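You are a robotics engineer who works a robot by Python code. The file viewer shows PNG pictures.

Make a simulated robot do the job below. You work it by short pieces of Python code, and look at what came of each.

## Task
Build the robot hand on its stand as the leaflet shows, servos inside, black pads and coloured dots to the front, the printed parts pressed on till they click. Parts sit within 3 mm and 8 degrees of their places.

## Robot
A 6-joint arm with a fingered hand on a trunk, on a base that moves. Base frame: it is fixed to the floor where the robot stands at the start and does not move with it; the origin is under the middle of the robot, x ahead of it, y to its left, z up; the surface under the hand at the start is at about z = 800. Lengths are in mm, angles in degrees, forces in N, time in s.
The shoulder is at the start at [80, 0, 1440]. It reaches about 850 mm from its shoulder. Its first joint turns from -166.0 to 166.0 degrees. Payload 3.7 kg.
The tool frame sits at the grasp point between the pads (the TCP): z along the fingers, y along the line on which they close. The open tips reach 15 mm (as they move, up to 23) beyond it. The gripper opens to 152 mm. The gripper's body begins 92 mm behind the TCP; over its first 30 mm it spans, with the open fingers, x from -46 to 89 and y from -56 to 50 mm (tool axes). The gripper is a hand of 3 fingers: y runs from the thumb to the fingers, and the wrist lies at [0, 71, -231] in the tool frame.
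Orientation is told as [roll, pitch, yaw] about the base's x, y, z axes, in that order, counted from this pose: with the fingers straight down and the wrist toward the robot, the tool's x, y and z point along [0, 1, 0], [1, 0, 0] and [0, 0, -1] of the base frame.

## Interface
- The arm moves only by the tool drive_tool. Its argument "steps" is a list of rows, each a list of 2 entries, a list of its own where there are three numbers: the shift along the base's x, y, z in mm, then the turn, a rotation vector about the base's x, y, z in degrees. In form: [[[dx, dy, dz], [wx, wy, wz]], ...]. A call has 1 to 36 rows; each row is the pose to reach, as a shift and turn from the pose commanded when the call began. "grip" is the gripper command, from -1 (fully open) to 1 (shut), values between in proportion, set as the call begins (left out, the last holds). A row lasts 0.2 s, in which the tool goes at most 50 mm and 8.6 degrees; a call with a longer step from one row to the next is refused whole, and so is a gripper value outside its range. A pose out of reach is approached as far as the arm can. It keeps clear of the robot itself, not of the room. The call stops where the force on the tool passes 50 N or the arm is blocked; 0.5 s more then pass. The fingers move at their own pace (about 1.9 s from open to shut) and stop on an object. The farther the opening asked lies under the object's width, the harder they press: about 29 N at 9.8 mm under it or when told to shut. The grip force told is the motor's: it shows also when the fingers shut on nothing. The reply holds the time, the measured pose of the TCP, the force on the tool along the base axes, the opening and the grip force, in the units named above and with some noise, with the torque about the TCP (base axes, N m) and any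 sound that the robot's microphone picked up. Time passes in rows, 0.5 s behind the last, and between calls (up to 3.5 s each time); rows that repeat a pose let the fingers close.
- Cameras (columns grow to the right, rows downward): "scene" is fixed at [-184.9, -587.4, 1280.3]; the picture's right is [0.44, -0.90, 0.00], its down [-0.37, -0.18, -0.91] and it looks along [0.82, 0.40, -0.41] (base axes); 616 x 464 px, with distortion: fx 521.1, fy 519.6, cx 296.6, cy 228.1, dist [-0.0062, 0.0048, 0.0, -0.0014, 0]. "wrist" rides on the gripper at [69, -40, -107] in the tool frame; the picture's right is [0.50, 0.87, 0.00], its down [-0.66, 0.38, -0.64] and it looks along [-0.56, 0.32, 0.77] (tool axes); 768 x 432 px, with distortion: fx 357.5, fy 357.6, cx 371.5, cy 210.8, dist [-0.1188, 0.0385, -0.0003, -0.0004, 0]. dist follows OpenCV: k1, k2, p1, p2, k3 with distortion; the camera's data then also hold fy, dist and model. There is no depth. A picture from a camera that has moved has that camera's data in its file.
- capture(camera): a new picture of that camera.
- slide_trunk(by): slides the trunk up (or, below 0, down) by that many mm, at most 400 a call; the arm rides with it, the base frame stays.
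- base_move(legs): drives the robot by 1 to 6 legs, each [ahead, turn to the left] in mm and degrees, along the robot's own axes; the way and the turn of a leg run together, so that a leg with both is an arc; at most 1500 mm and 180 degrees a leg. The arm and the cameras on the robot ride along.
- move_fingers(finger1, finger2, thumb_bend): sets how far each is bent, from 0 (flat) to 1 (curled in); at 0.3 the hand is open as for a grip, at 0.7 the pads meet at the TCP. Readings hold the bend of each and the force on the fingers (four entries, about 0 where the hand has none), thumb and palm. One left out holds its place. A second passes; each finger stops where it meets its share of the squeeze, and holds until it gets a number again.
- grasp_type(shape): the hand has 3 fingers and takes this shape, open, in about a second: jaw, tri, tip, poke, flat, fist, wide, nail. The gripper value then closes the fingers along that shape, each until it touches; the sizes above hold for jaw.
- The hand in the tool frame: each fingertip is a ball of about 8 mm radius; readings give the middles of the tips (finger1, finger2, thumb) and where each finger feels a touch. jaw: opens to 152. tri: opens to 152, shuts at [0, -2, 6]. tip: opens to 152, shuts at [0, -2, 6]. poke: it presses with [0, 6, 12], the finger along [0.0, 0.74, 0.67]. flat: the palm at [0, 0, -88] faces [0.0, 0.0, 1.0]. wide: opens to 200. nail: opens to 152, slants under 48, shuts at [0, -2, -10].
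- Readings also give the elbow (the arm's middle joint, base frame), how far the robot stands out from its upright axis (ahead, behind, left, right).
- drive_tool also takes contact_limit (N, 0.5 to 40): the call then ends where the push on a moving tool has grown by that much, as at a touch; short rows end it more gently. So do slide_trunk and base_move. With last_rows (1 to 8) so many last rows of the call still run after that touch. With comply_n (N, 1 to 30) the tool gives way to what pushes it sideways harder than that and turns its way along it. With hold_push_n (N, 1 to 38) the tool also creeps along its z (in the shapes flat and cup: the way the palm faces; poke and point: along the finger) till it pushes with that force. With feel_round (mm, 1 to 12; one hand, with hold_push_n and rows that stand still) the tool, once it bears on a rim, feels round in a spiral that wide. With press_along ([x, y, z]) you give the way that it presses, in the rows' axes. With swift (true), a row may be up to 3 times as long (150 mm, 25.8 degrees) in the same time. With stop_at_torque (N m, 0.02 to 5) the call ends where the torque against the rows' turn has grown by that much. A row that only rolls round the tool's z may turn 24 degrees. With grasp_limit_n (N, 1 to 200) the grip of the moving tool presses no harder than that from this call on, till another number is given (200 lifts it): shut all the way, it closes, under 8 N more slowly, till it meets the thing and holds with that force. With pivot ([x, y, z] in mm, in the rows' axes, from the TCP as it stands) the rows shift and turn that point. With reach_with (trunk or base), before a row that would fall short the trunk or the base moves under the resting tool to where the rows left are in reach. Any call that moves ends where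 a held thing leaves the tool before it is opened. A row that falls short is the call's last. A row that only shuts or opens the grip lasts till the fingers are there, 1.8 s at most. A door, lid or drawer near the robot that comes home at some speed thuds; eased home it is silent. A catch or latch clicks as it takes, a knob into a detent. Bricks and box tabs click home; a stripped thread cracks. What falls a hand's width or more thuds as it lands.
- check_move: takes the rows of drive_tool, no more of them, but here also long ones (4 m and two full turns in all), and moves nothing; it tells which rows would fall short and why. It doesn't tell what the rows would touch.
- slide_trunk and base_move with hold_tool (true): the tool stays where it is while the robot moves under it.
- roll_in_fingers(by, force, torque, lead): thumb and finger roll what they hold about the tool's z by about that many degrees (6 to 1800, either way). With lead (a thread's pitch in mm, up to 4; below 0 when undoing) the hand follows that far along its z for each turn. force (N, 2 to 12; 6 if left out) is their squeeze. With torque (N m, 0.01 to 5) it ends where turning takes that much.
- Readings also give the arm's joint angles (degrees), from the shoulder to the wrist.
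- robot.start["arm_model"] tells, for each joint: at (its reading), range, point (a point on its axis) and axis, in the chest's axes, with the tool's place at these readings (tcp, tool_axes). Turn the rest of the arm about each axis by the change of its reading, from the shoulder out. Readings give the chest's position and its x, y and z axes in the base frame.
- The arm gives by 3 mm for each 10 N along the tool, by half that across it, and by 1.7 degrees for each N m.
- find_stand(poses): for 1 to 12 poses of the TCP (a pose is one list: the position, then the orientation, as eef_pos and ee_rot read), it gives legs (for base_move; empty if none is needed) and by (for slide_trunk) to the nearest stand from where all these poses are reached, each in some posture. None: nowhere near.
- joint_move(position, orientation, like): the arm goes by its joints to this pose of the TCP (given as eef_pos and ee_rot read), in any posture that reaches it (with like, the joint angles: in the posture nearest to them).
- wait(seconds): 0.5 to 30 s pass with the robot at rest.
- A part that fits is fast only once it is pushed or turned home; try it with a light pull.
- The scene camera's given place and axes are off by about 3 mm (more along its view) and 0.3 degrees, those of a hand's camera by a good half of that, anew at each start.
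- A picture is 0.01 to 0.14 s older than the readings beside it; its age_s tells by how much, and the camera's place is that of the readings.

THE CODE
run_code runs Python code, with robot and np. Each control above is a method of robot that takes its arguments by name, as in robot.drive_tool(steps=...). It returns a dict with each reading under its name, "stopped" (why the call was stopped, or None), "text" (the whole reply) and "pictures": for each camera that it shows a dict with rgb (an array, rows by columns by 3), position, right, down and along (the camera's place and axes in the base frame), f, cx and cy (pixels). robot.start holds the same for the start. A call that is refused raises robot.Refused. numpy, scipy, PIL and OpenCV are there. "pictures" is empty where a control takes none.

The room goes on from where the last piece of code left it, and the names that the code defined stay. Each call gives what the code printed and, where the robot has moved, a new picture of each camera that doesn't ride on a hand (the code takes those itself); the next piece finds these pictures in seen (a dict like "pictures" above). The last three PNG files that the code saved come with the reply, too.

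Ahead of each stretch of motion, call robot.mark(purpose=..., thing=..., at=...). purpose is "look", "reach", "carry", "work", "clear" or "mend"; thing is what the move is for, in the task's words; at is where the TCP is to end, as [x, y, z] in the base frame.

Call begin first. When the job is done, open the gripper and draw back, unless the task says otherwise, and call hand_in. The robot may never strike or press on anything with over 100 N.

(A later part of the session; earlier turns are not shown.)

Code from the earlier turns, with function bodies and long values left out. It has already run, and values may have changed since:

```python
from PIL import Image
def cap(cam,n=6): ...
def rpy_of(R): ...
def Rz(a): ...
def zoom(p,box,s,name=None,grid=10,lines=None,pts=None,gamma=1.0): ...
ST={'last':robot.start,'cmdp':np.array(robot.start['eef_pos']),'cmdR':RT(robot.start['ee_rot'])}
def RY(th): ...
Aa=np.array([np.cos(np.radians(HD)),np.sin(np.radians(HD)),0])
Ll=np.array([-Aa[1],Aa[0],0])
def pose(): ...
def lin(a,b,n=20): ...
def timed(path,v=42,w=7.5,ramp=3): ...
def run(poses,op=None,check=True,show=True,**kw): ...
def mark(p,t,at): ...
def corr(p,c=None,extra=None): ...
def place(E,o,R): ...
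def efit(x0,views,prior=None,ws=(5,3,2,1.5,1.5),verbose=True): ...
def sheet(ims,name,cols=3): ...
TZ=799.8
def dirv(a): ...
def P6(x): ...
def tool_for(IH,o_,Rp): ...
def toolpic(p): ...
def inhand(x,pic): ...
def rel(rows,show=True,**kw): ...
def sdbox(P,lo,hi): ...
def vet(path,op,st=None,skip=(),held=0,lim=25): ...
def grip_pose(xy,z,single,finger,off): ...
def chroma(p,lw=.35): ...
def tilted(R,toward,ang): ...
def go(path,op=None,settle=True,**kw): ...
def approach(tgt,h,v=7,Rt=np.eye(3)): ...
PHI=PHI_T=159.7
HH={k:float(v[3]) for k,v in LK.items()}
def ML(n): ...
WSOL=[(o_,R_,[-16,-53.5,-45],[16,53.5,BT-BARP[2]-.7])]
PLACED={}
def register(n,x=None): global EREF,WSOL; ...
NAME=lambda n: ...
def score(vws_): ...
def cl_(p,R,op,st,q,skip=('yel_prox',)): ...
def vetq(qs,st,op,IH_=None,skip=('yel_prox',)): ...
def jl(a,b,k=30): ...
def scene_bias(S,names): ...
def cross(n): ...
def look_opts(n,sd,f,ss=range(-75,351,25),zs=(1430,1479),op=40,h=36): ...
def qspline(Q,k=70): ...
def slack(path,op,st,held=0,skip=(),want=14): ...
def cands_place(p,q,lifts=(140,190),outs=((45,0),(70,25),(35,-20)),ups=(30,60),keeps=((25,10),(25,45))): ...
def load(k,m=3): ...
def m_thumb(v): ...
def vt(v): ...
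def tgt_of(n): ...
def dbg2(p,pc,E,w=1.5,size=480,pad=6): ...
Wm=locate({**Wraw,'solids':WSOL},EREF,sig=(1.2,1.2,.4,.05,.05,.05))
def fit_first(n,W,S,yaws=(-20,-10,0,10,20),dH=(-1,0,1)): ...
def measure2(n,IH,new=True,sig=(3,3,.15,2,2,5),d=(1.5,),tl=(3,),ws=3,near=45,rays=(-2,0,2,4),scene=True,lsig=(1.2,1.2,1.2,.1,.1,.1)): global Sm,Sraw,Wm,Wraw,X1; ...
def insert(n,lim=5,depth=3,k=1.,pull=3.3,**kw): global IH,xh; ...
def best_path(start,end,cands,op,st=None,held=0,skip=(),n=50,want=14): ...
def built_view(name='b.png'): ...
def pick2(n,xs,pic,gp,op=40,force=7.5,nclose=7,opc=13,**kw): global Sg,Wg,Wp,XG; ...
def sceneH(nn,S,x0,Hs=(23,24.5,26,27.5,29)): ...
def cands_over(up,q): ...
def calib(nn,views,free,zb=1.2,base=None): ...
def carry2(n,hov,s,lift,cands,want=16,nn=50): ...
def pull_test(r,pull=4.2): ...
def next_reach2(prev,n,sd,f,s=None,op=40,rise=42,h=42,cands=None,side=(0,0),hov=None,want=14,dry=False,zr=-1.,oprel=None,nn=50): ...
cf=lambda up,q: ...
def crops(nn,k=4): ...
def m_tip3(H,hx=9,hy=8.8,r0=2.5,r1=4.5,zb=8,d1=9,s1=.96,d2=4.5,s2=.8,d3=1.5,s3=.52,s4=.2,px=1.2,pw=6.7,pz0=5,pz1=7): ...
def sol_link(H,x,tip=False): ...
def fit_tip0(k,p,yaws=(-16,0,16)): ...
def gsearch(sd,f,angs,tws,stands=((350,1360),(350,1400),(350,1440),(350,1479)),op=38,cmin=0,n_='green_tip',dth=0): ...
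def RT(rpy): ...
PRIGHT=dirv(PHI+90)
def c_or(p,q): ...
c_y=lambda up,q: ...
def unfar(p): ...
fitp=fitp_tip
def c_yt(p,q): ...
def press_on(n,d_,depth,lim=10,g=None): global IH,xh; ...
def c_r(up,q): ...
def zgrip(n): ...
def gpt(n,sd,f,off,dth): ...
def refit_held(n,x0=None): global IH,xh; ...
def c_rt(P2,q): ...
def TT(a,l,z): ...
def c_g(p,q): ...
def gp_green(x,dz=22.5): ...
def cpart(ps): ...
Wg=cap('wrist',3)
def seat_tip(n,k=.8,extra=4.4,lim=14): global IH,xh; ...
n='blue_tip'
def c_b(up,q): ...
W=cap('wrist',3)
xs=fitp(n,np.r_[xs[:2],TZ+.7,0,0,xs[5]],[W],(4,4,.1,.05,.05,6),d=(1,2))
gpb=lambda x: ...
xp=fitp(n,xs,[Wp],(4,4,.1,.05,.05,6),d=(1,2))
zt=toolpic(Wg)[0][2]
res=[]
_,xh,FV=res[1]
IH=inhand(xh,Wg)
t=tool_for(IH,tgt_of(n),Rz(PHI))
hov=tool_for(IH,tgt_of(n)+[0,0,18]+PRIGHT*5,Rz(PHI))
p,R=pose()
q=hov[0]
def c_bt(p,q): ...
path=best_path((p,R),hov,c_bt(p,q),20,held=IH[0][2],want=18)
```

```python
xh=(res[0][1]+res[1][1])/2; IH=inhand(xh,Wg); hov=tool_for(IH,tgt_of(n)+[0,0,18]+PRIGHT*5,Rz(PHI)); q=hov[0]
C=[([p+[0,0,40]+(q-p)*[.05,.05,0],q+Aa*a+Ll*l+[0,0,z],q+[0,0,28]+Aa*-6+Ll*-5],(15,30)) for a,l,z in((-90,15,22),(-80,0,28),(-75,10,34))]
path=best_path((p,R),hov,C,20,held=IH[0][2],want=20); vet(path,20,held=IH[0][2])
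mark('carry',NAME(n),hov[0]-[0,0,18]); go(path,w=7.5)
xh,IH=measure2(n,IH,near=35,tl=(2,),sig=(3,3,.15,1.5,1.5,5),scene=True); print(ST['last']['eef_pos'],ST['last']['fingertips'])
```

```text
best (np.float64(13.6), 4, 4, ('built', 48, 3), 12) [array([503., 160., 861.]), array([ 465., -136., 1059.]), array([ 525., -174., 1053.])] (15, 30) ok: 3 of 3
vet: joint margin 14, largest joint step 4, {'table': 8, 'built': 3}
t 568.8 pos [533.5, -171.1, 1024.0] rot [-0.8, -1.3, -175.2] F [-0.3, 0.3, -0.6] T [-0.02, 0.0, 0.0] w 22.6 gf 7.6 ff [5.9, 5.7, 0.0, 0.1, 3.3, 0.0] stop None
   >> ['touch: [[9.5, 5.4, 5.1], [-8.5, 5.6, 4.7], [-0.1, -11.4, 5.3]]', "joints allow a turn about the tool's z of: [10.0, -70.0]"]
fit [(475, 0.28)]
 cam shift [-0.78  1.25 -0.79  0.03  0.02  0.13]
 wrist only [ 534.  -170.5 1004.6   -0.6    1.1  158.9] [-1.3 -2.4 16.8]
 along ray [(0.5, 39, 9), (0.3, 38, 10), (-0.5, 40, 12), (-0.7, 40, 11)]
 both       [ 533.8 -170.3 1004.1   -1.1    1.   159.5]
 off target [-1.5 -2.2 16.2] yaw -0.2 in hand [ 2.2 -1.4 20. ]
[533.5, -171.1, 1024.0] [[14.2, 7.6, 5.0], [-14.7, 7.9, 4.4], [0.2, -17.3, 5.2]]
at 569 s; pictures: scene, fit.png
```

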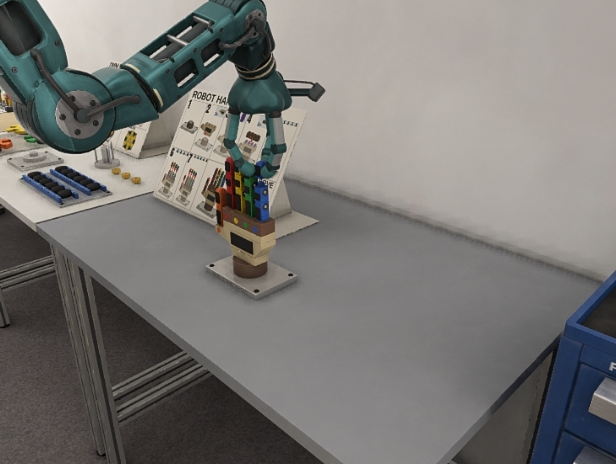

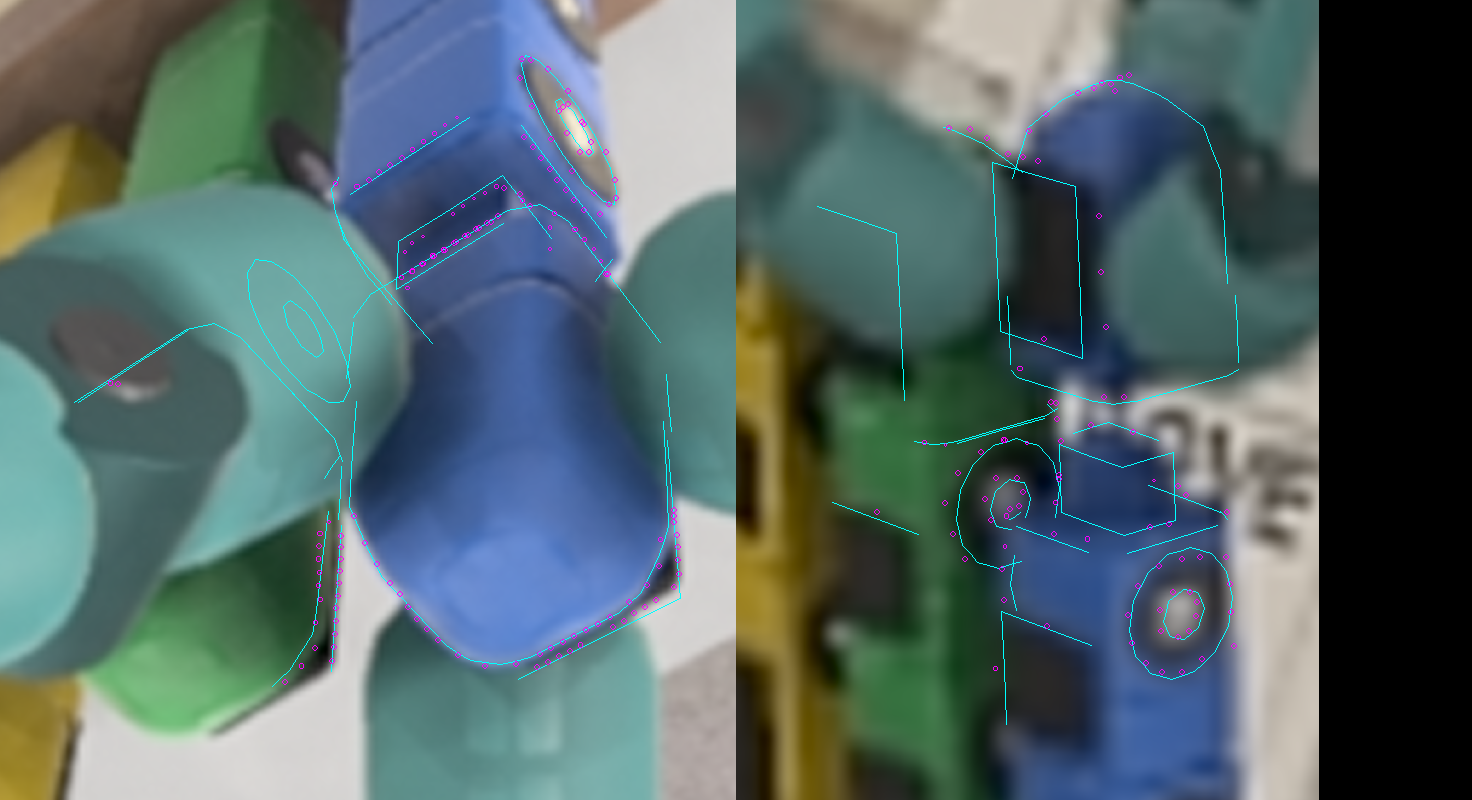

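```python
IH=inhand(X1,Wm); t=tool_for(IH,tgt_of(n)+[0,0,10.5],Rz(PHI)); print(rpy_of(t[1]),vet(lin(pose(),t,3),20))
r=approach(tgt_of(n),10.5); print(r['stopped'],r['force'],r['finger forces'],r['touch'])
xh,IH=measure2(n,IH,near=35,tl=(2,),sig=(3,3,.15,1.5,1.5,5),scene=True); print(ST['last']['eef_pos'])
```

```text
vet: joint margin 15, largest joint step 1, {'built': 0}
[  -1.4   -0.2 -174.4] (np.float64(15.336913732645428), np.float64(0.44129638930376025), np.float64(0.6179121528356148))
None [0.0, -0.2, 0.3] [6.0, 5.6, 0.1, 0.1, 3.4, 0.0] [[9.5, 5.2, 4.8], [-9.4, 5.7, 4.7], [-0.4, -11.3, 4.9]]
fit [(457, 0.29)]
 cam shift [-0.02  1.23 -1.7   0.18 -0.04  0.18]
 wrist only [ 535.7 -168.7  998.5   -0.3    0.2  160.2] [ 0.4 -0.5 10.7]
 along ray [(1.9, 38, 5), (-0.1, 37, 10), (-0.3, 38, 10), (-0.6, 40, 11)]
 both       [ 535.4 -168.5  997.9   -0.9   -0.   160.8]
 off target [ 0.1 -0.3 10. ] yaw 1.1 in hand [ 2.2 -1.3 20.1]
[533.3, -168.9, 1019.3]
at 570 s; pictures: scene, fit.png
```

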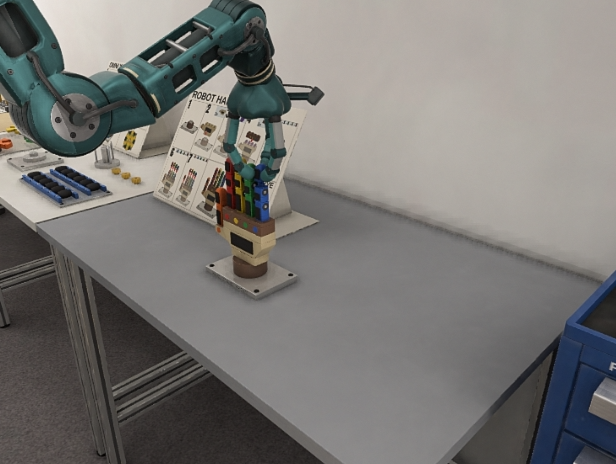

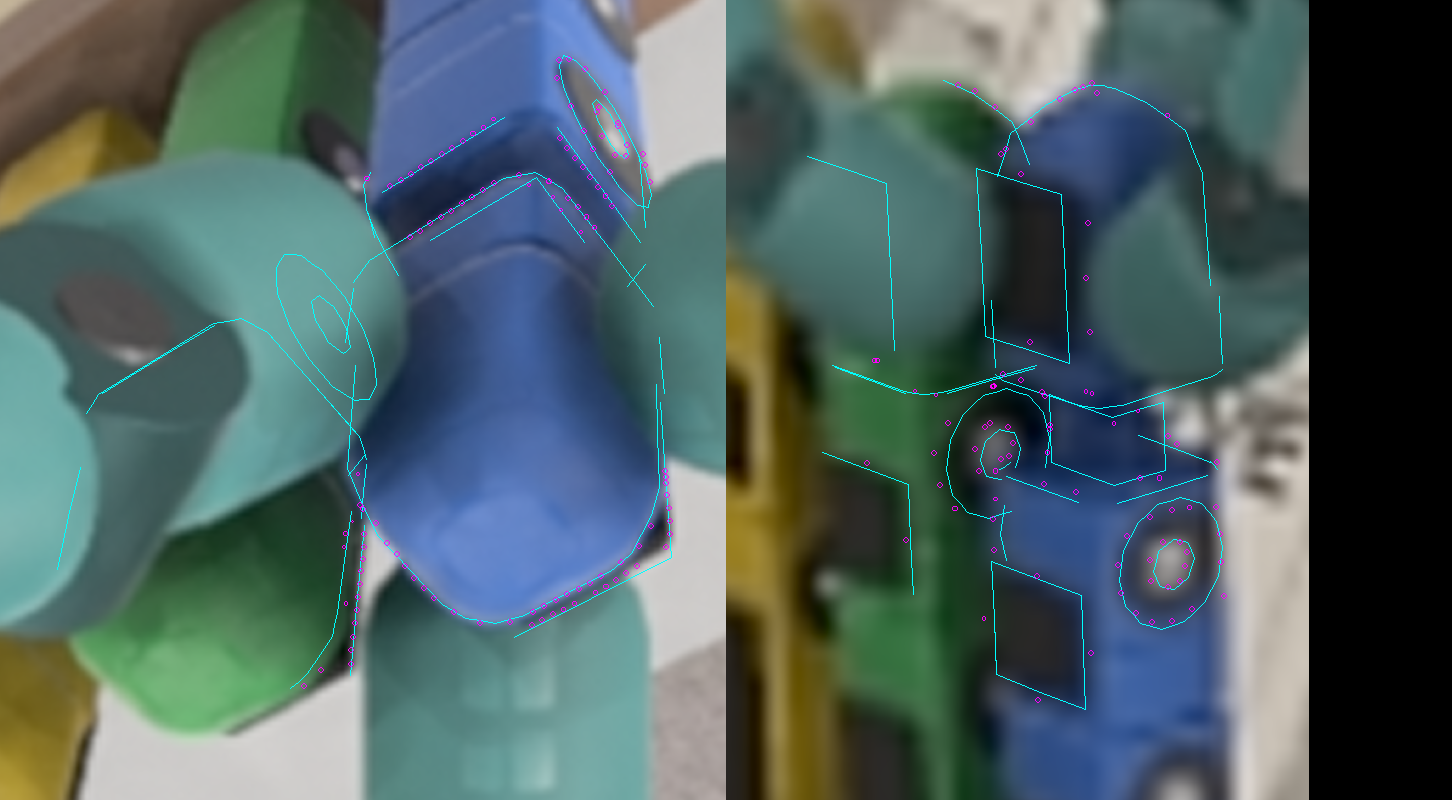

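```python
xh=X1+np.r_[.15,-.2,.3,0,0,0]; print(seat_tip(n,k=.9))
```

```text
t 572.2 pos [533.3, -168.8, 1007.8] rot [-1.3, 0.3, -174.5] F [-0.7, 0.8, 7.6] T [0.0, -0.02, 0.03] w 22.9 gf 9.0 ff [8.1, 7.9, 0.1, 0.0, 6.1, 0.0] stop None
   >> ['touch: [[9.3, 5.9, 3.9], [-9.4, 5.7, 4.7], [0.1, -11.1, 4.2]]', "joints allow a turn about the tool's z of: [10.0, -80.0]", 'heard: snap']
below seat 0.5350219662819882
t 574.1 pos [533.3, -167.7, 1007.8] rot [-1.4, 0.1, -174.4] F [1.0, 0.8, -0.6] T [-0.02, 0.02, 0.0] w 22.6 gf 9.3 ff [6.6, 7.0, 0.0, 0.0, 4.7, 0.1] stop None
   >> ['mean force: [0.48, -0.49, 0.21]', 'touch: [[9.2, 5.0, 4.4], [-8.9, 5.5, 4.4], [-0.1, -11.5, 4.6]]', "joints allow a turn about the tool's z of: [10.0, -70.0]"]
pull force 0.21 rose 0.0
t 575.2 pos [533.1, -167.6, 1008.8] rot [-1.4, 0.0, -174.4] F [-0.4, -0.2, -3.2] T [-0.01, 0.01, 0.0] w 22.2 gf 9.7 ff [5.9, 6.5, 0.1, 0.0, 4.0, 0.0] stop None
   >> ['mean force: [0.28, 0.25, -3.62]', 'touch: [[9.1, 4.6, 5.6], [-9.6, 5.7, 4.9], [-0.1, -11.1, 5.2]]', "joints allow a turn about the tool's z of: [10.0, -70.0]"]
pull force -3.62
fit [(434, 0.3)]
 cam shift [-0.06  0.67 -1.3   0.08 -0.02  0.19]
 wrist only [ 534.8 -169.1  988.3   -2.6    1.3  159.8] [-0.5 -1.   0.4]
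 along ray [(0.9, 35, 7), (0.1, 36, 11), (-0.5, 35, 11), (-0.8, 35, 11)]
 both       [ 534.8 -169.2  988.4   -2.6    1.5  160. ]
 off target [-0.5 -1.1  0.5] yaw 0.3 in hand [ 3.1 -0.8 19.8]
True
at 575 s; pictures: scene, fit.png
```

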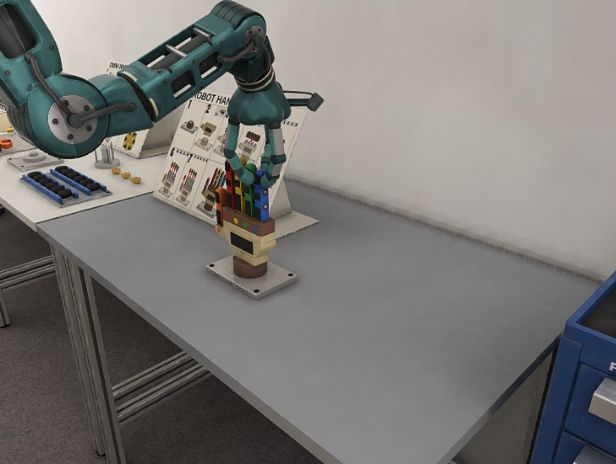

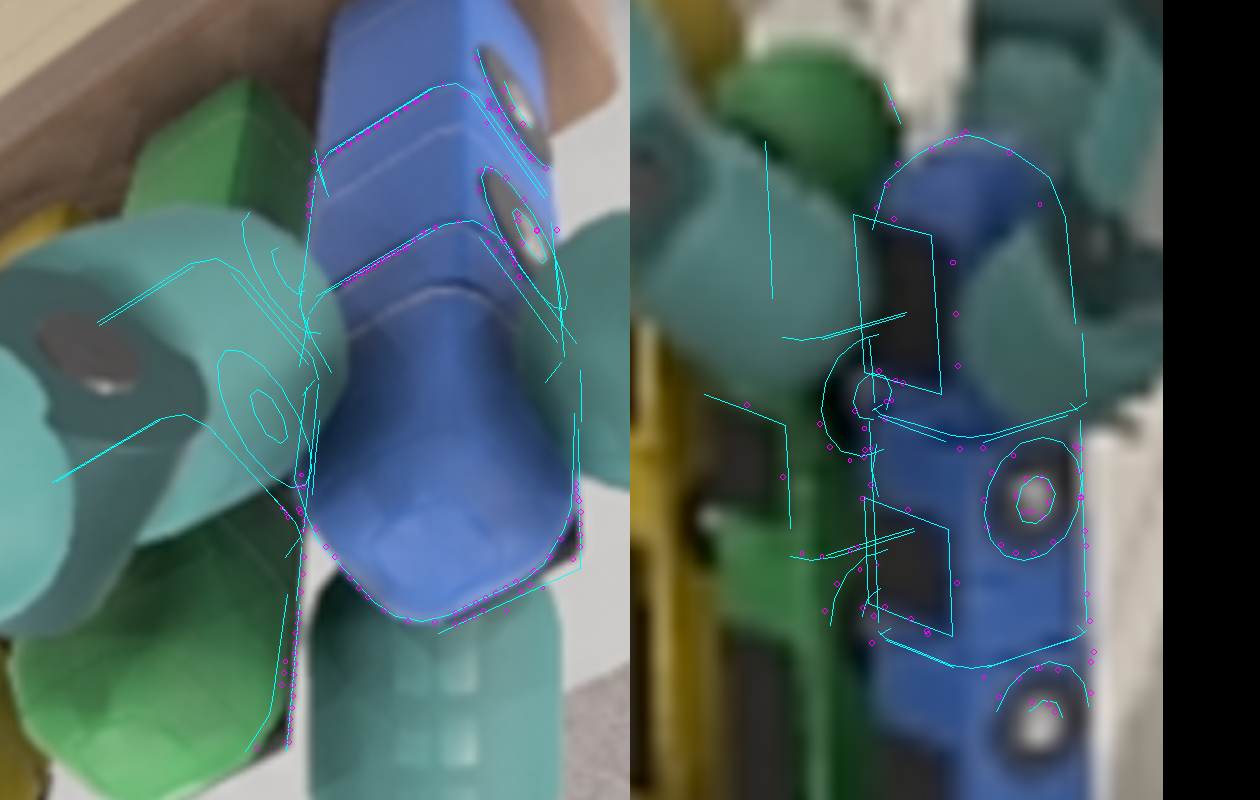

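```python
register('blue_tip'); p,R=pose(); sv=Ll*-3; upp=p+[0,0,52]+sv
E=(TT(425,70,1085),tilted(RY(22),-23.6,6)); path=best_path((upp,R),E,[([upp+[0,0,m]-Aa*30],(0,0)) for m in(12,18)],100,want=14); vet(path,152,lim=60)
mark('clear',NAME('blue_tip'),E[0]); r=rel([[0,0,-1.],[*sv[:2]*.5,-.8],[*sv[:2],0.5]]+[[*sv[:2],v*52] for v in(.08,.26,.6,1)],op=39); assert not r['stopped']
t_=timed(path,v=32,w=8); r=run(t_+[t_[-1]]*2,grip=-1)
Sx=built_view('b.png')
```

```text
best (np.float64(8.3), 23, 1, ('built', 21, 36), 4) [array([ 504., -159., 1072.])] (0, 0) ok: 2 of 2
vet: joint margin 8, largest joint step 1, {'built': 35}
t 577.8 pos [532.0, -171.3, 1062.4] rot [-1.2, 0.2, -174.4] F [0.5, 0.6, -0.1] T [0.02, 0.02, 0.02] w 38.8 gf 0.0 ff [0.0, 0.0, 0.1, 0.0, 0.1, 0.0] stop None
   >> ["joints allow a turn about the tool's z of: [10.0, -60.0]"]
t 580.0 pos [422.5, -76.2, 1085.4] rot [4.2, 4.1, -157.9] F [0.6, 0.6, 0.2] T [-0.02, -0.01, 0.01] w 151.3 gf 0.0 ff [0.0, 0.0, 0.0, 0.0, 0.1, 0.0] stop None
   >> ['mean force: [-0.21, 0.25, 0.12]', "joints allow a turn about the tool's z of: [20.0, -30.0]"]
at 580 s; pictures: scene, b.png
```

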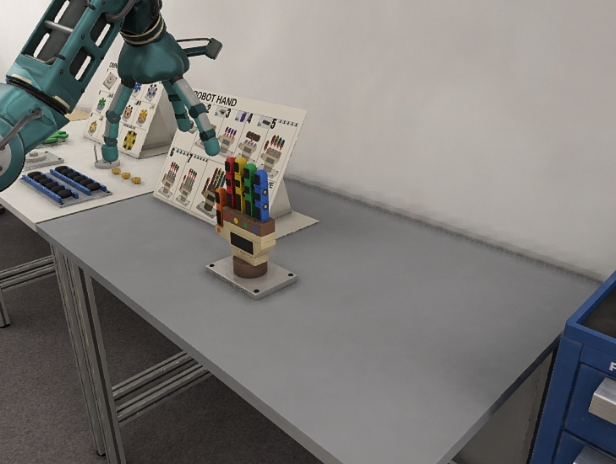

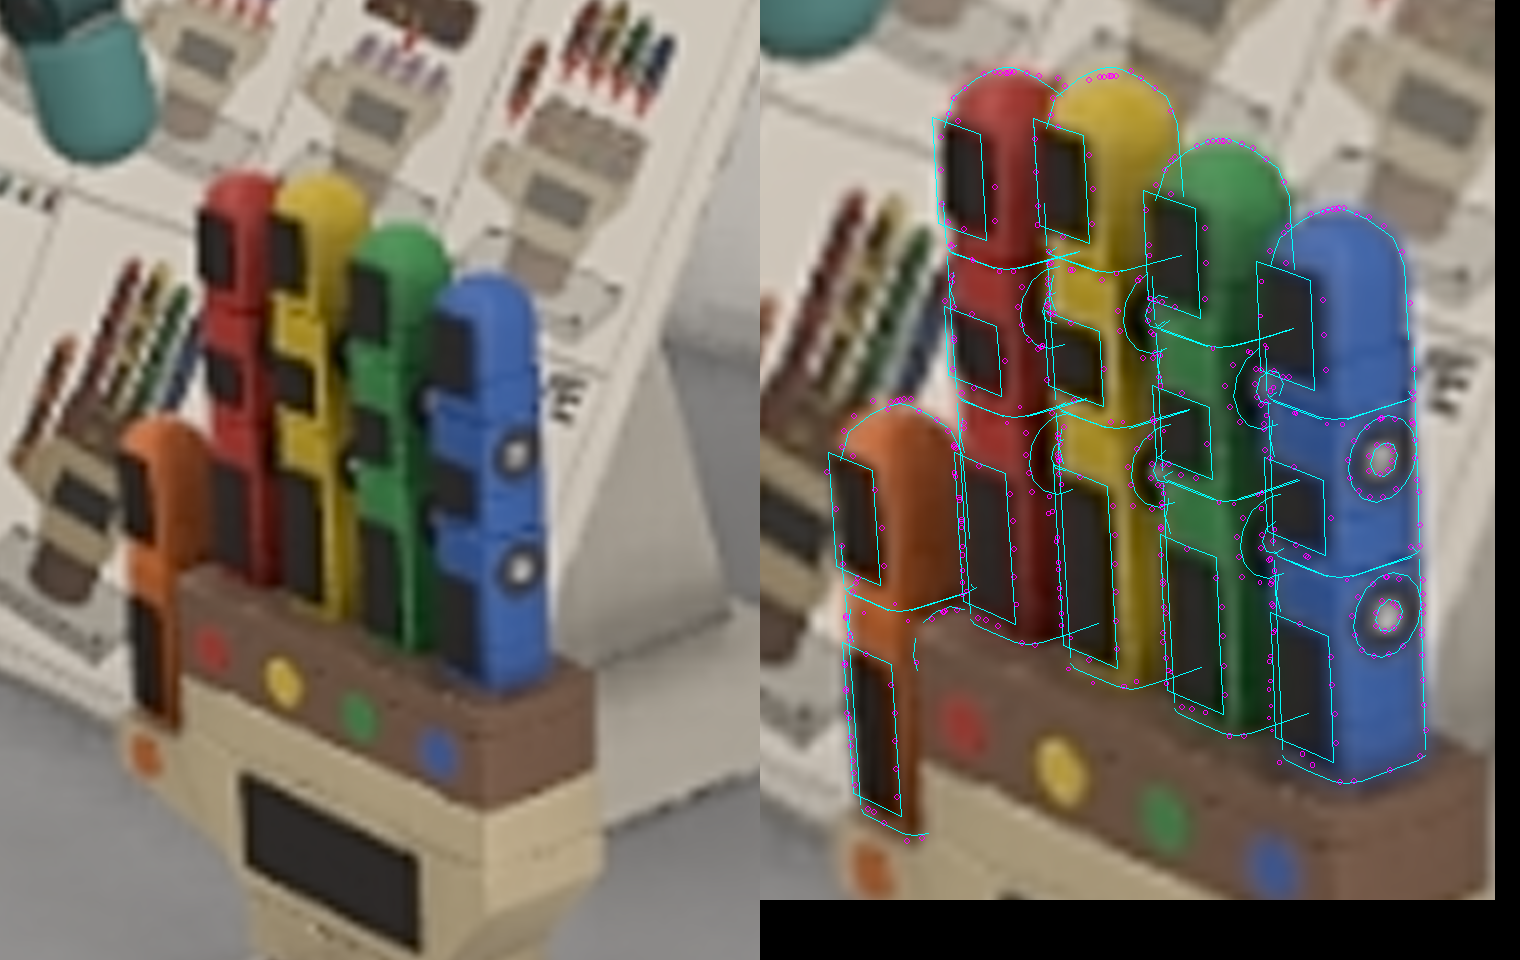

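```python
cp=chroma(Sx,.8); pc=corr(Sx)
for k,v in PLACED.items():
    M=ML(k); r_=np.array(pc['right'])
    def vw(y):
        E=place(M,*P6(v+np.r_[r_*y[0]+[0,0,y[1]],0,0,0])); return [({**cp,'solids':WSOL},pc,E)]
    y=efit(np.zeros(2),vw,lambda y:y/4,ws=(2,1.5,1.2),verbose=False); print(k,'sideways %.1f up %.1f mm'%tuple(y))
s0=robot.start['pictures']['scene']['rgb']; S=cap('scene',12)
a=Image.fromarray(s0).resize((924,696),Image.LANCZOS); b=Image.fromarray(S['rgb']).resize((924,696),Image.LANCZOS); sheet([a,b],'cmp.png',2)
zoom(Sx,(150,80,330,305),5,None,grid=0,gamma=.85).save('fin.png')
```

```text
blue_prox sideways -0.1 up -0.0 mm
green_prox sideways -0.3 up -0.7 mm
yel_prox sideways -0.3 up -0.4 mm
red_prox sideways 0.0 up -0.2 mm
or_prox sideways -0.1 up -0.8 mm
red_mid sideways 0.1 up 0.8 mm
yel_mid sideways -0.7 up -0.3 mm
green_mid sideways -0.7 up 0.6 mm
blue_mid sideways -0.2 up 0.2 mm
or_tip sideways -0.0 up 0.6 mm
yel_tip sideways 0.1 up -0.9 mm
red_tip sideways 0.9 up -0.3 mm
green_tip sideways 0.1 up -0.1 mm
blue_tip sideways 0.6 up 0.1 mm
at 580 s; pictures: cmp.png, fin.png
```

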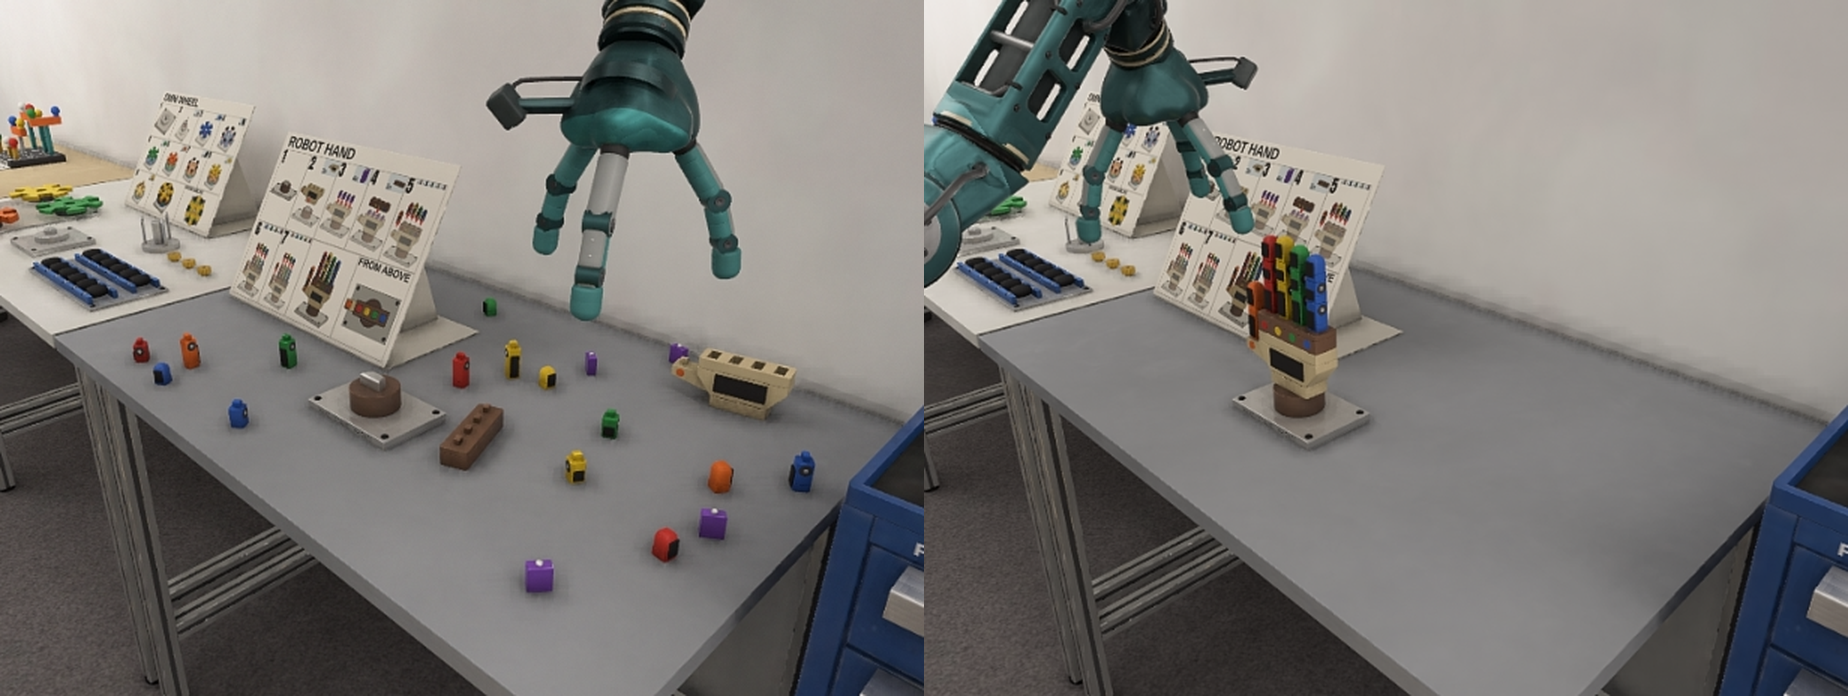

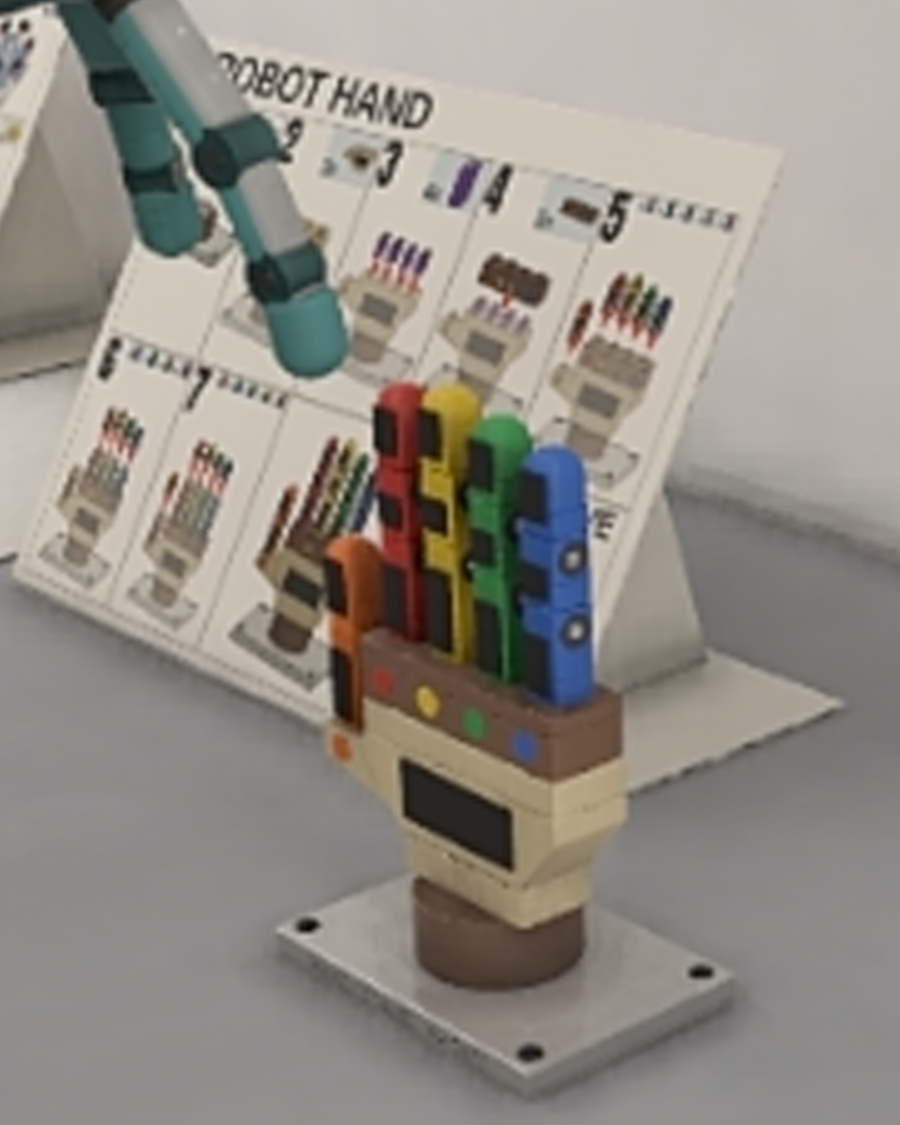

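Request:
hand_in()

```text
Handed in.
```

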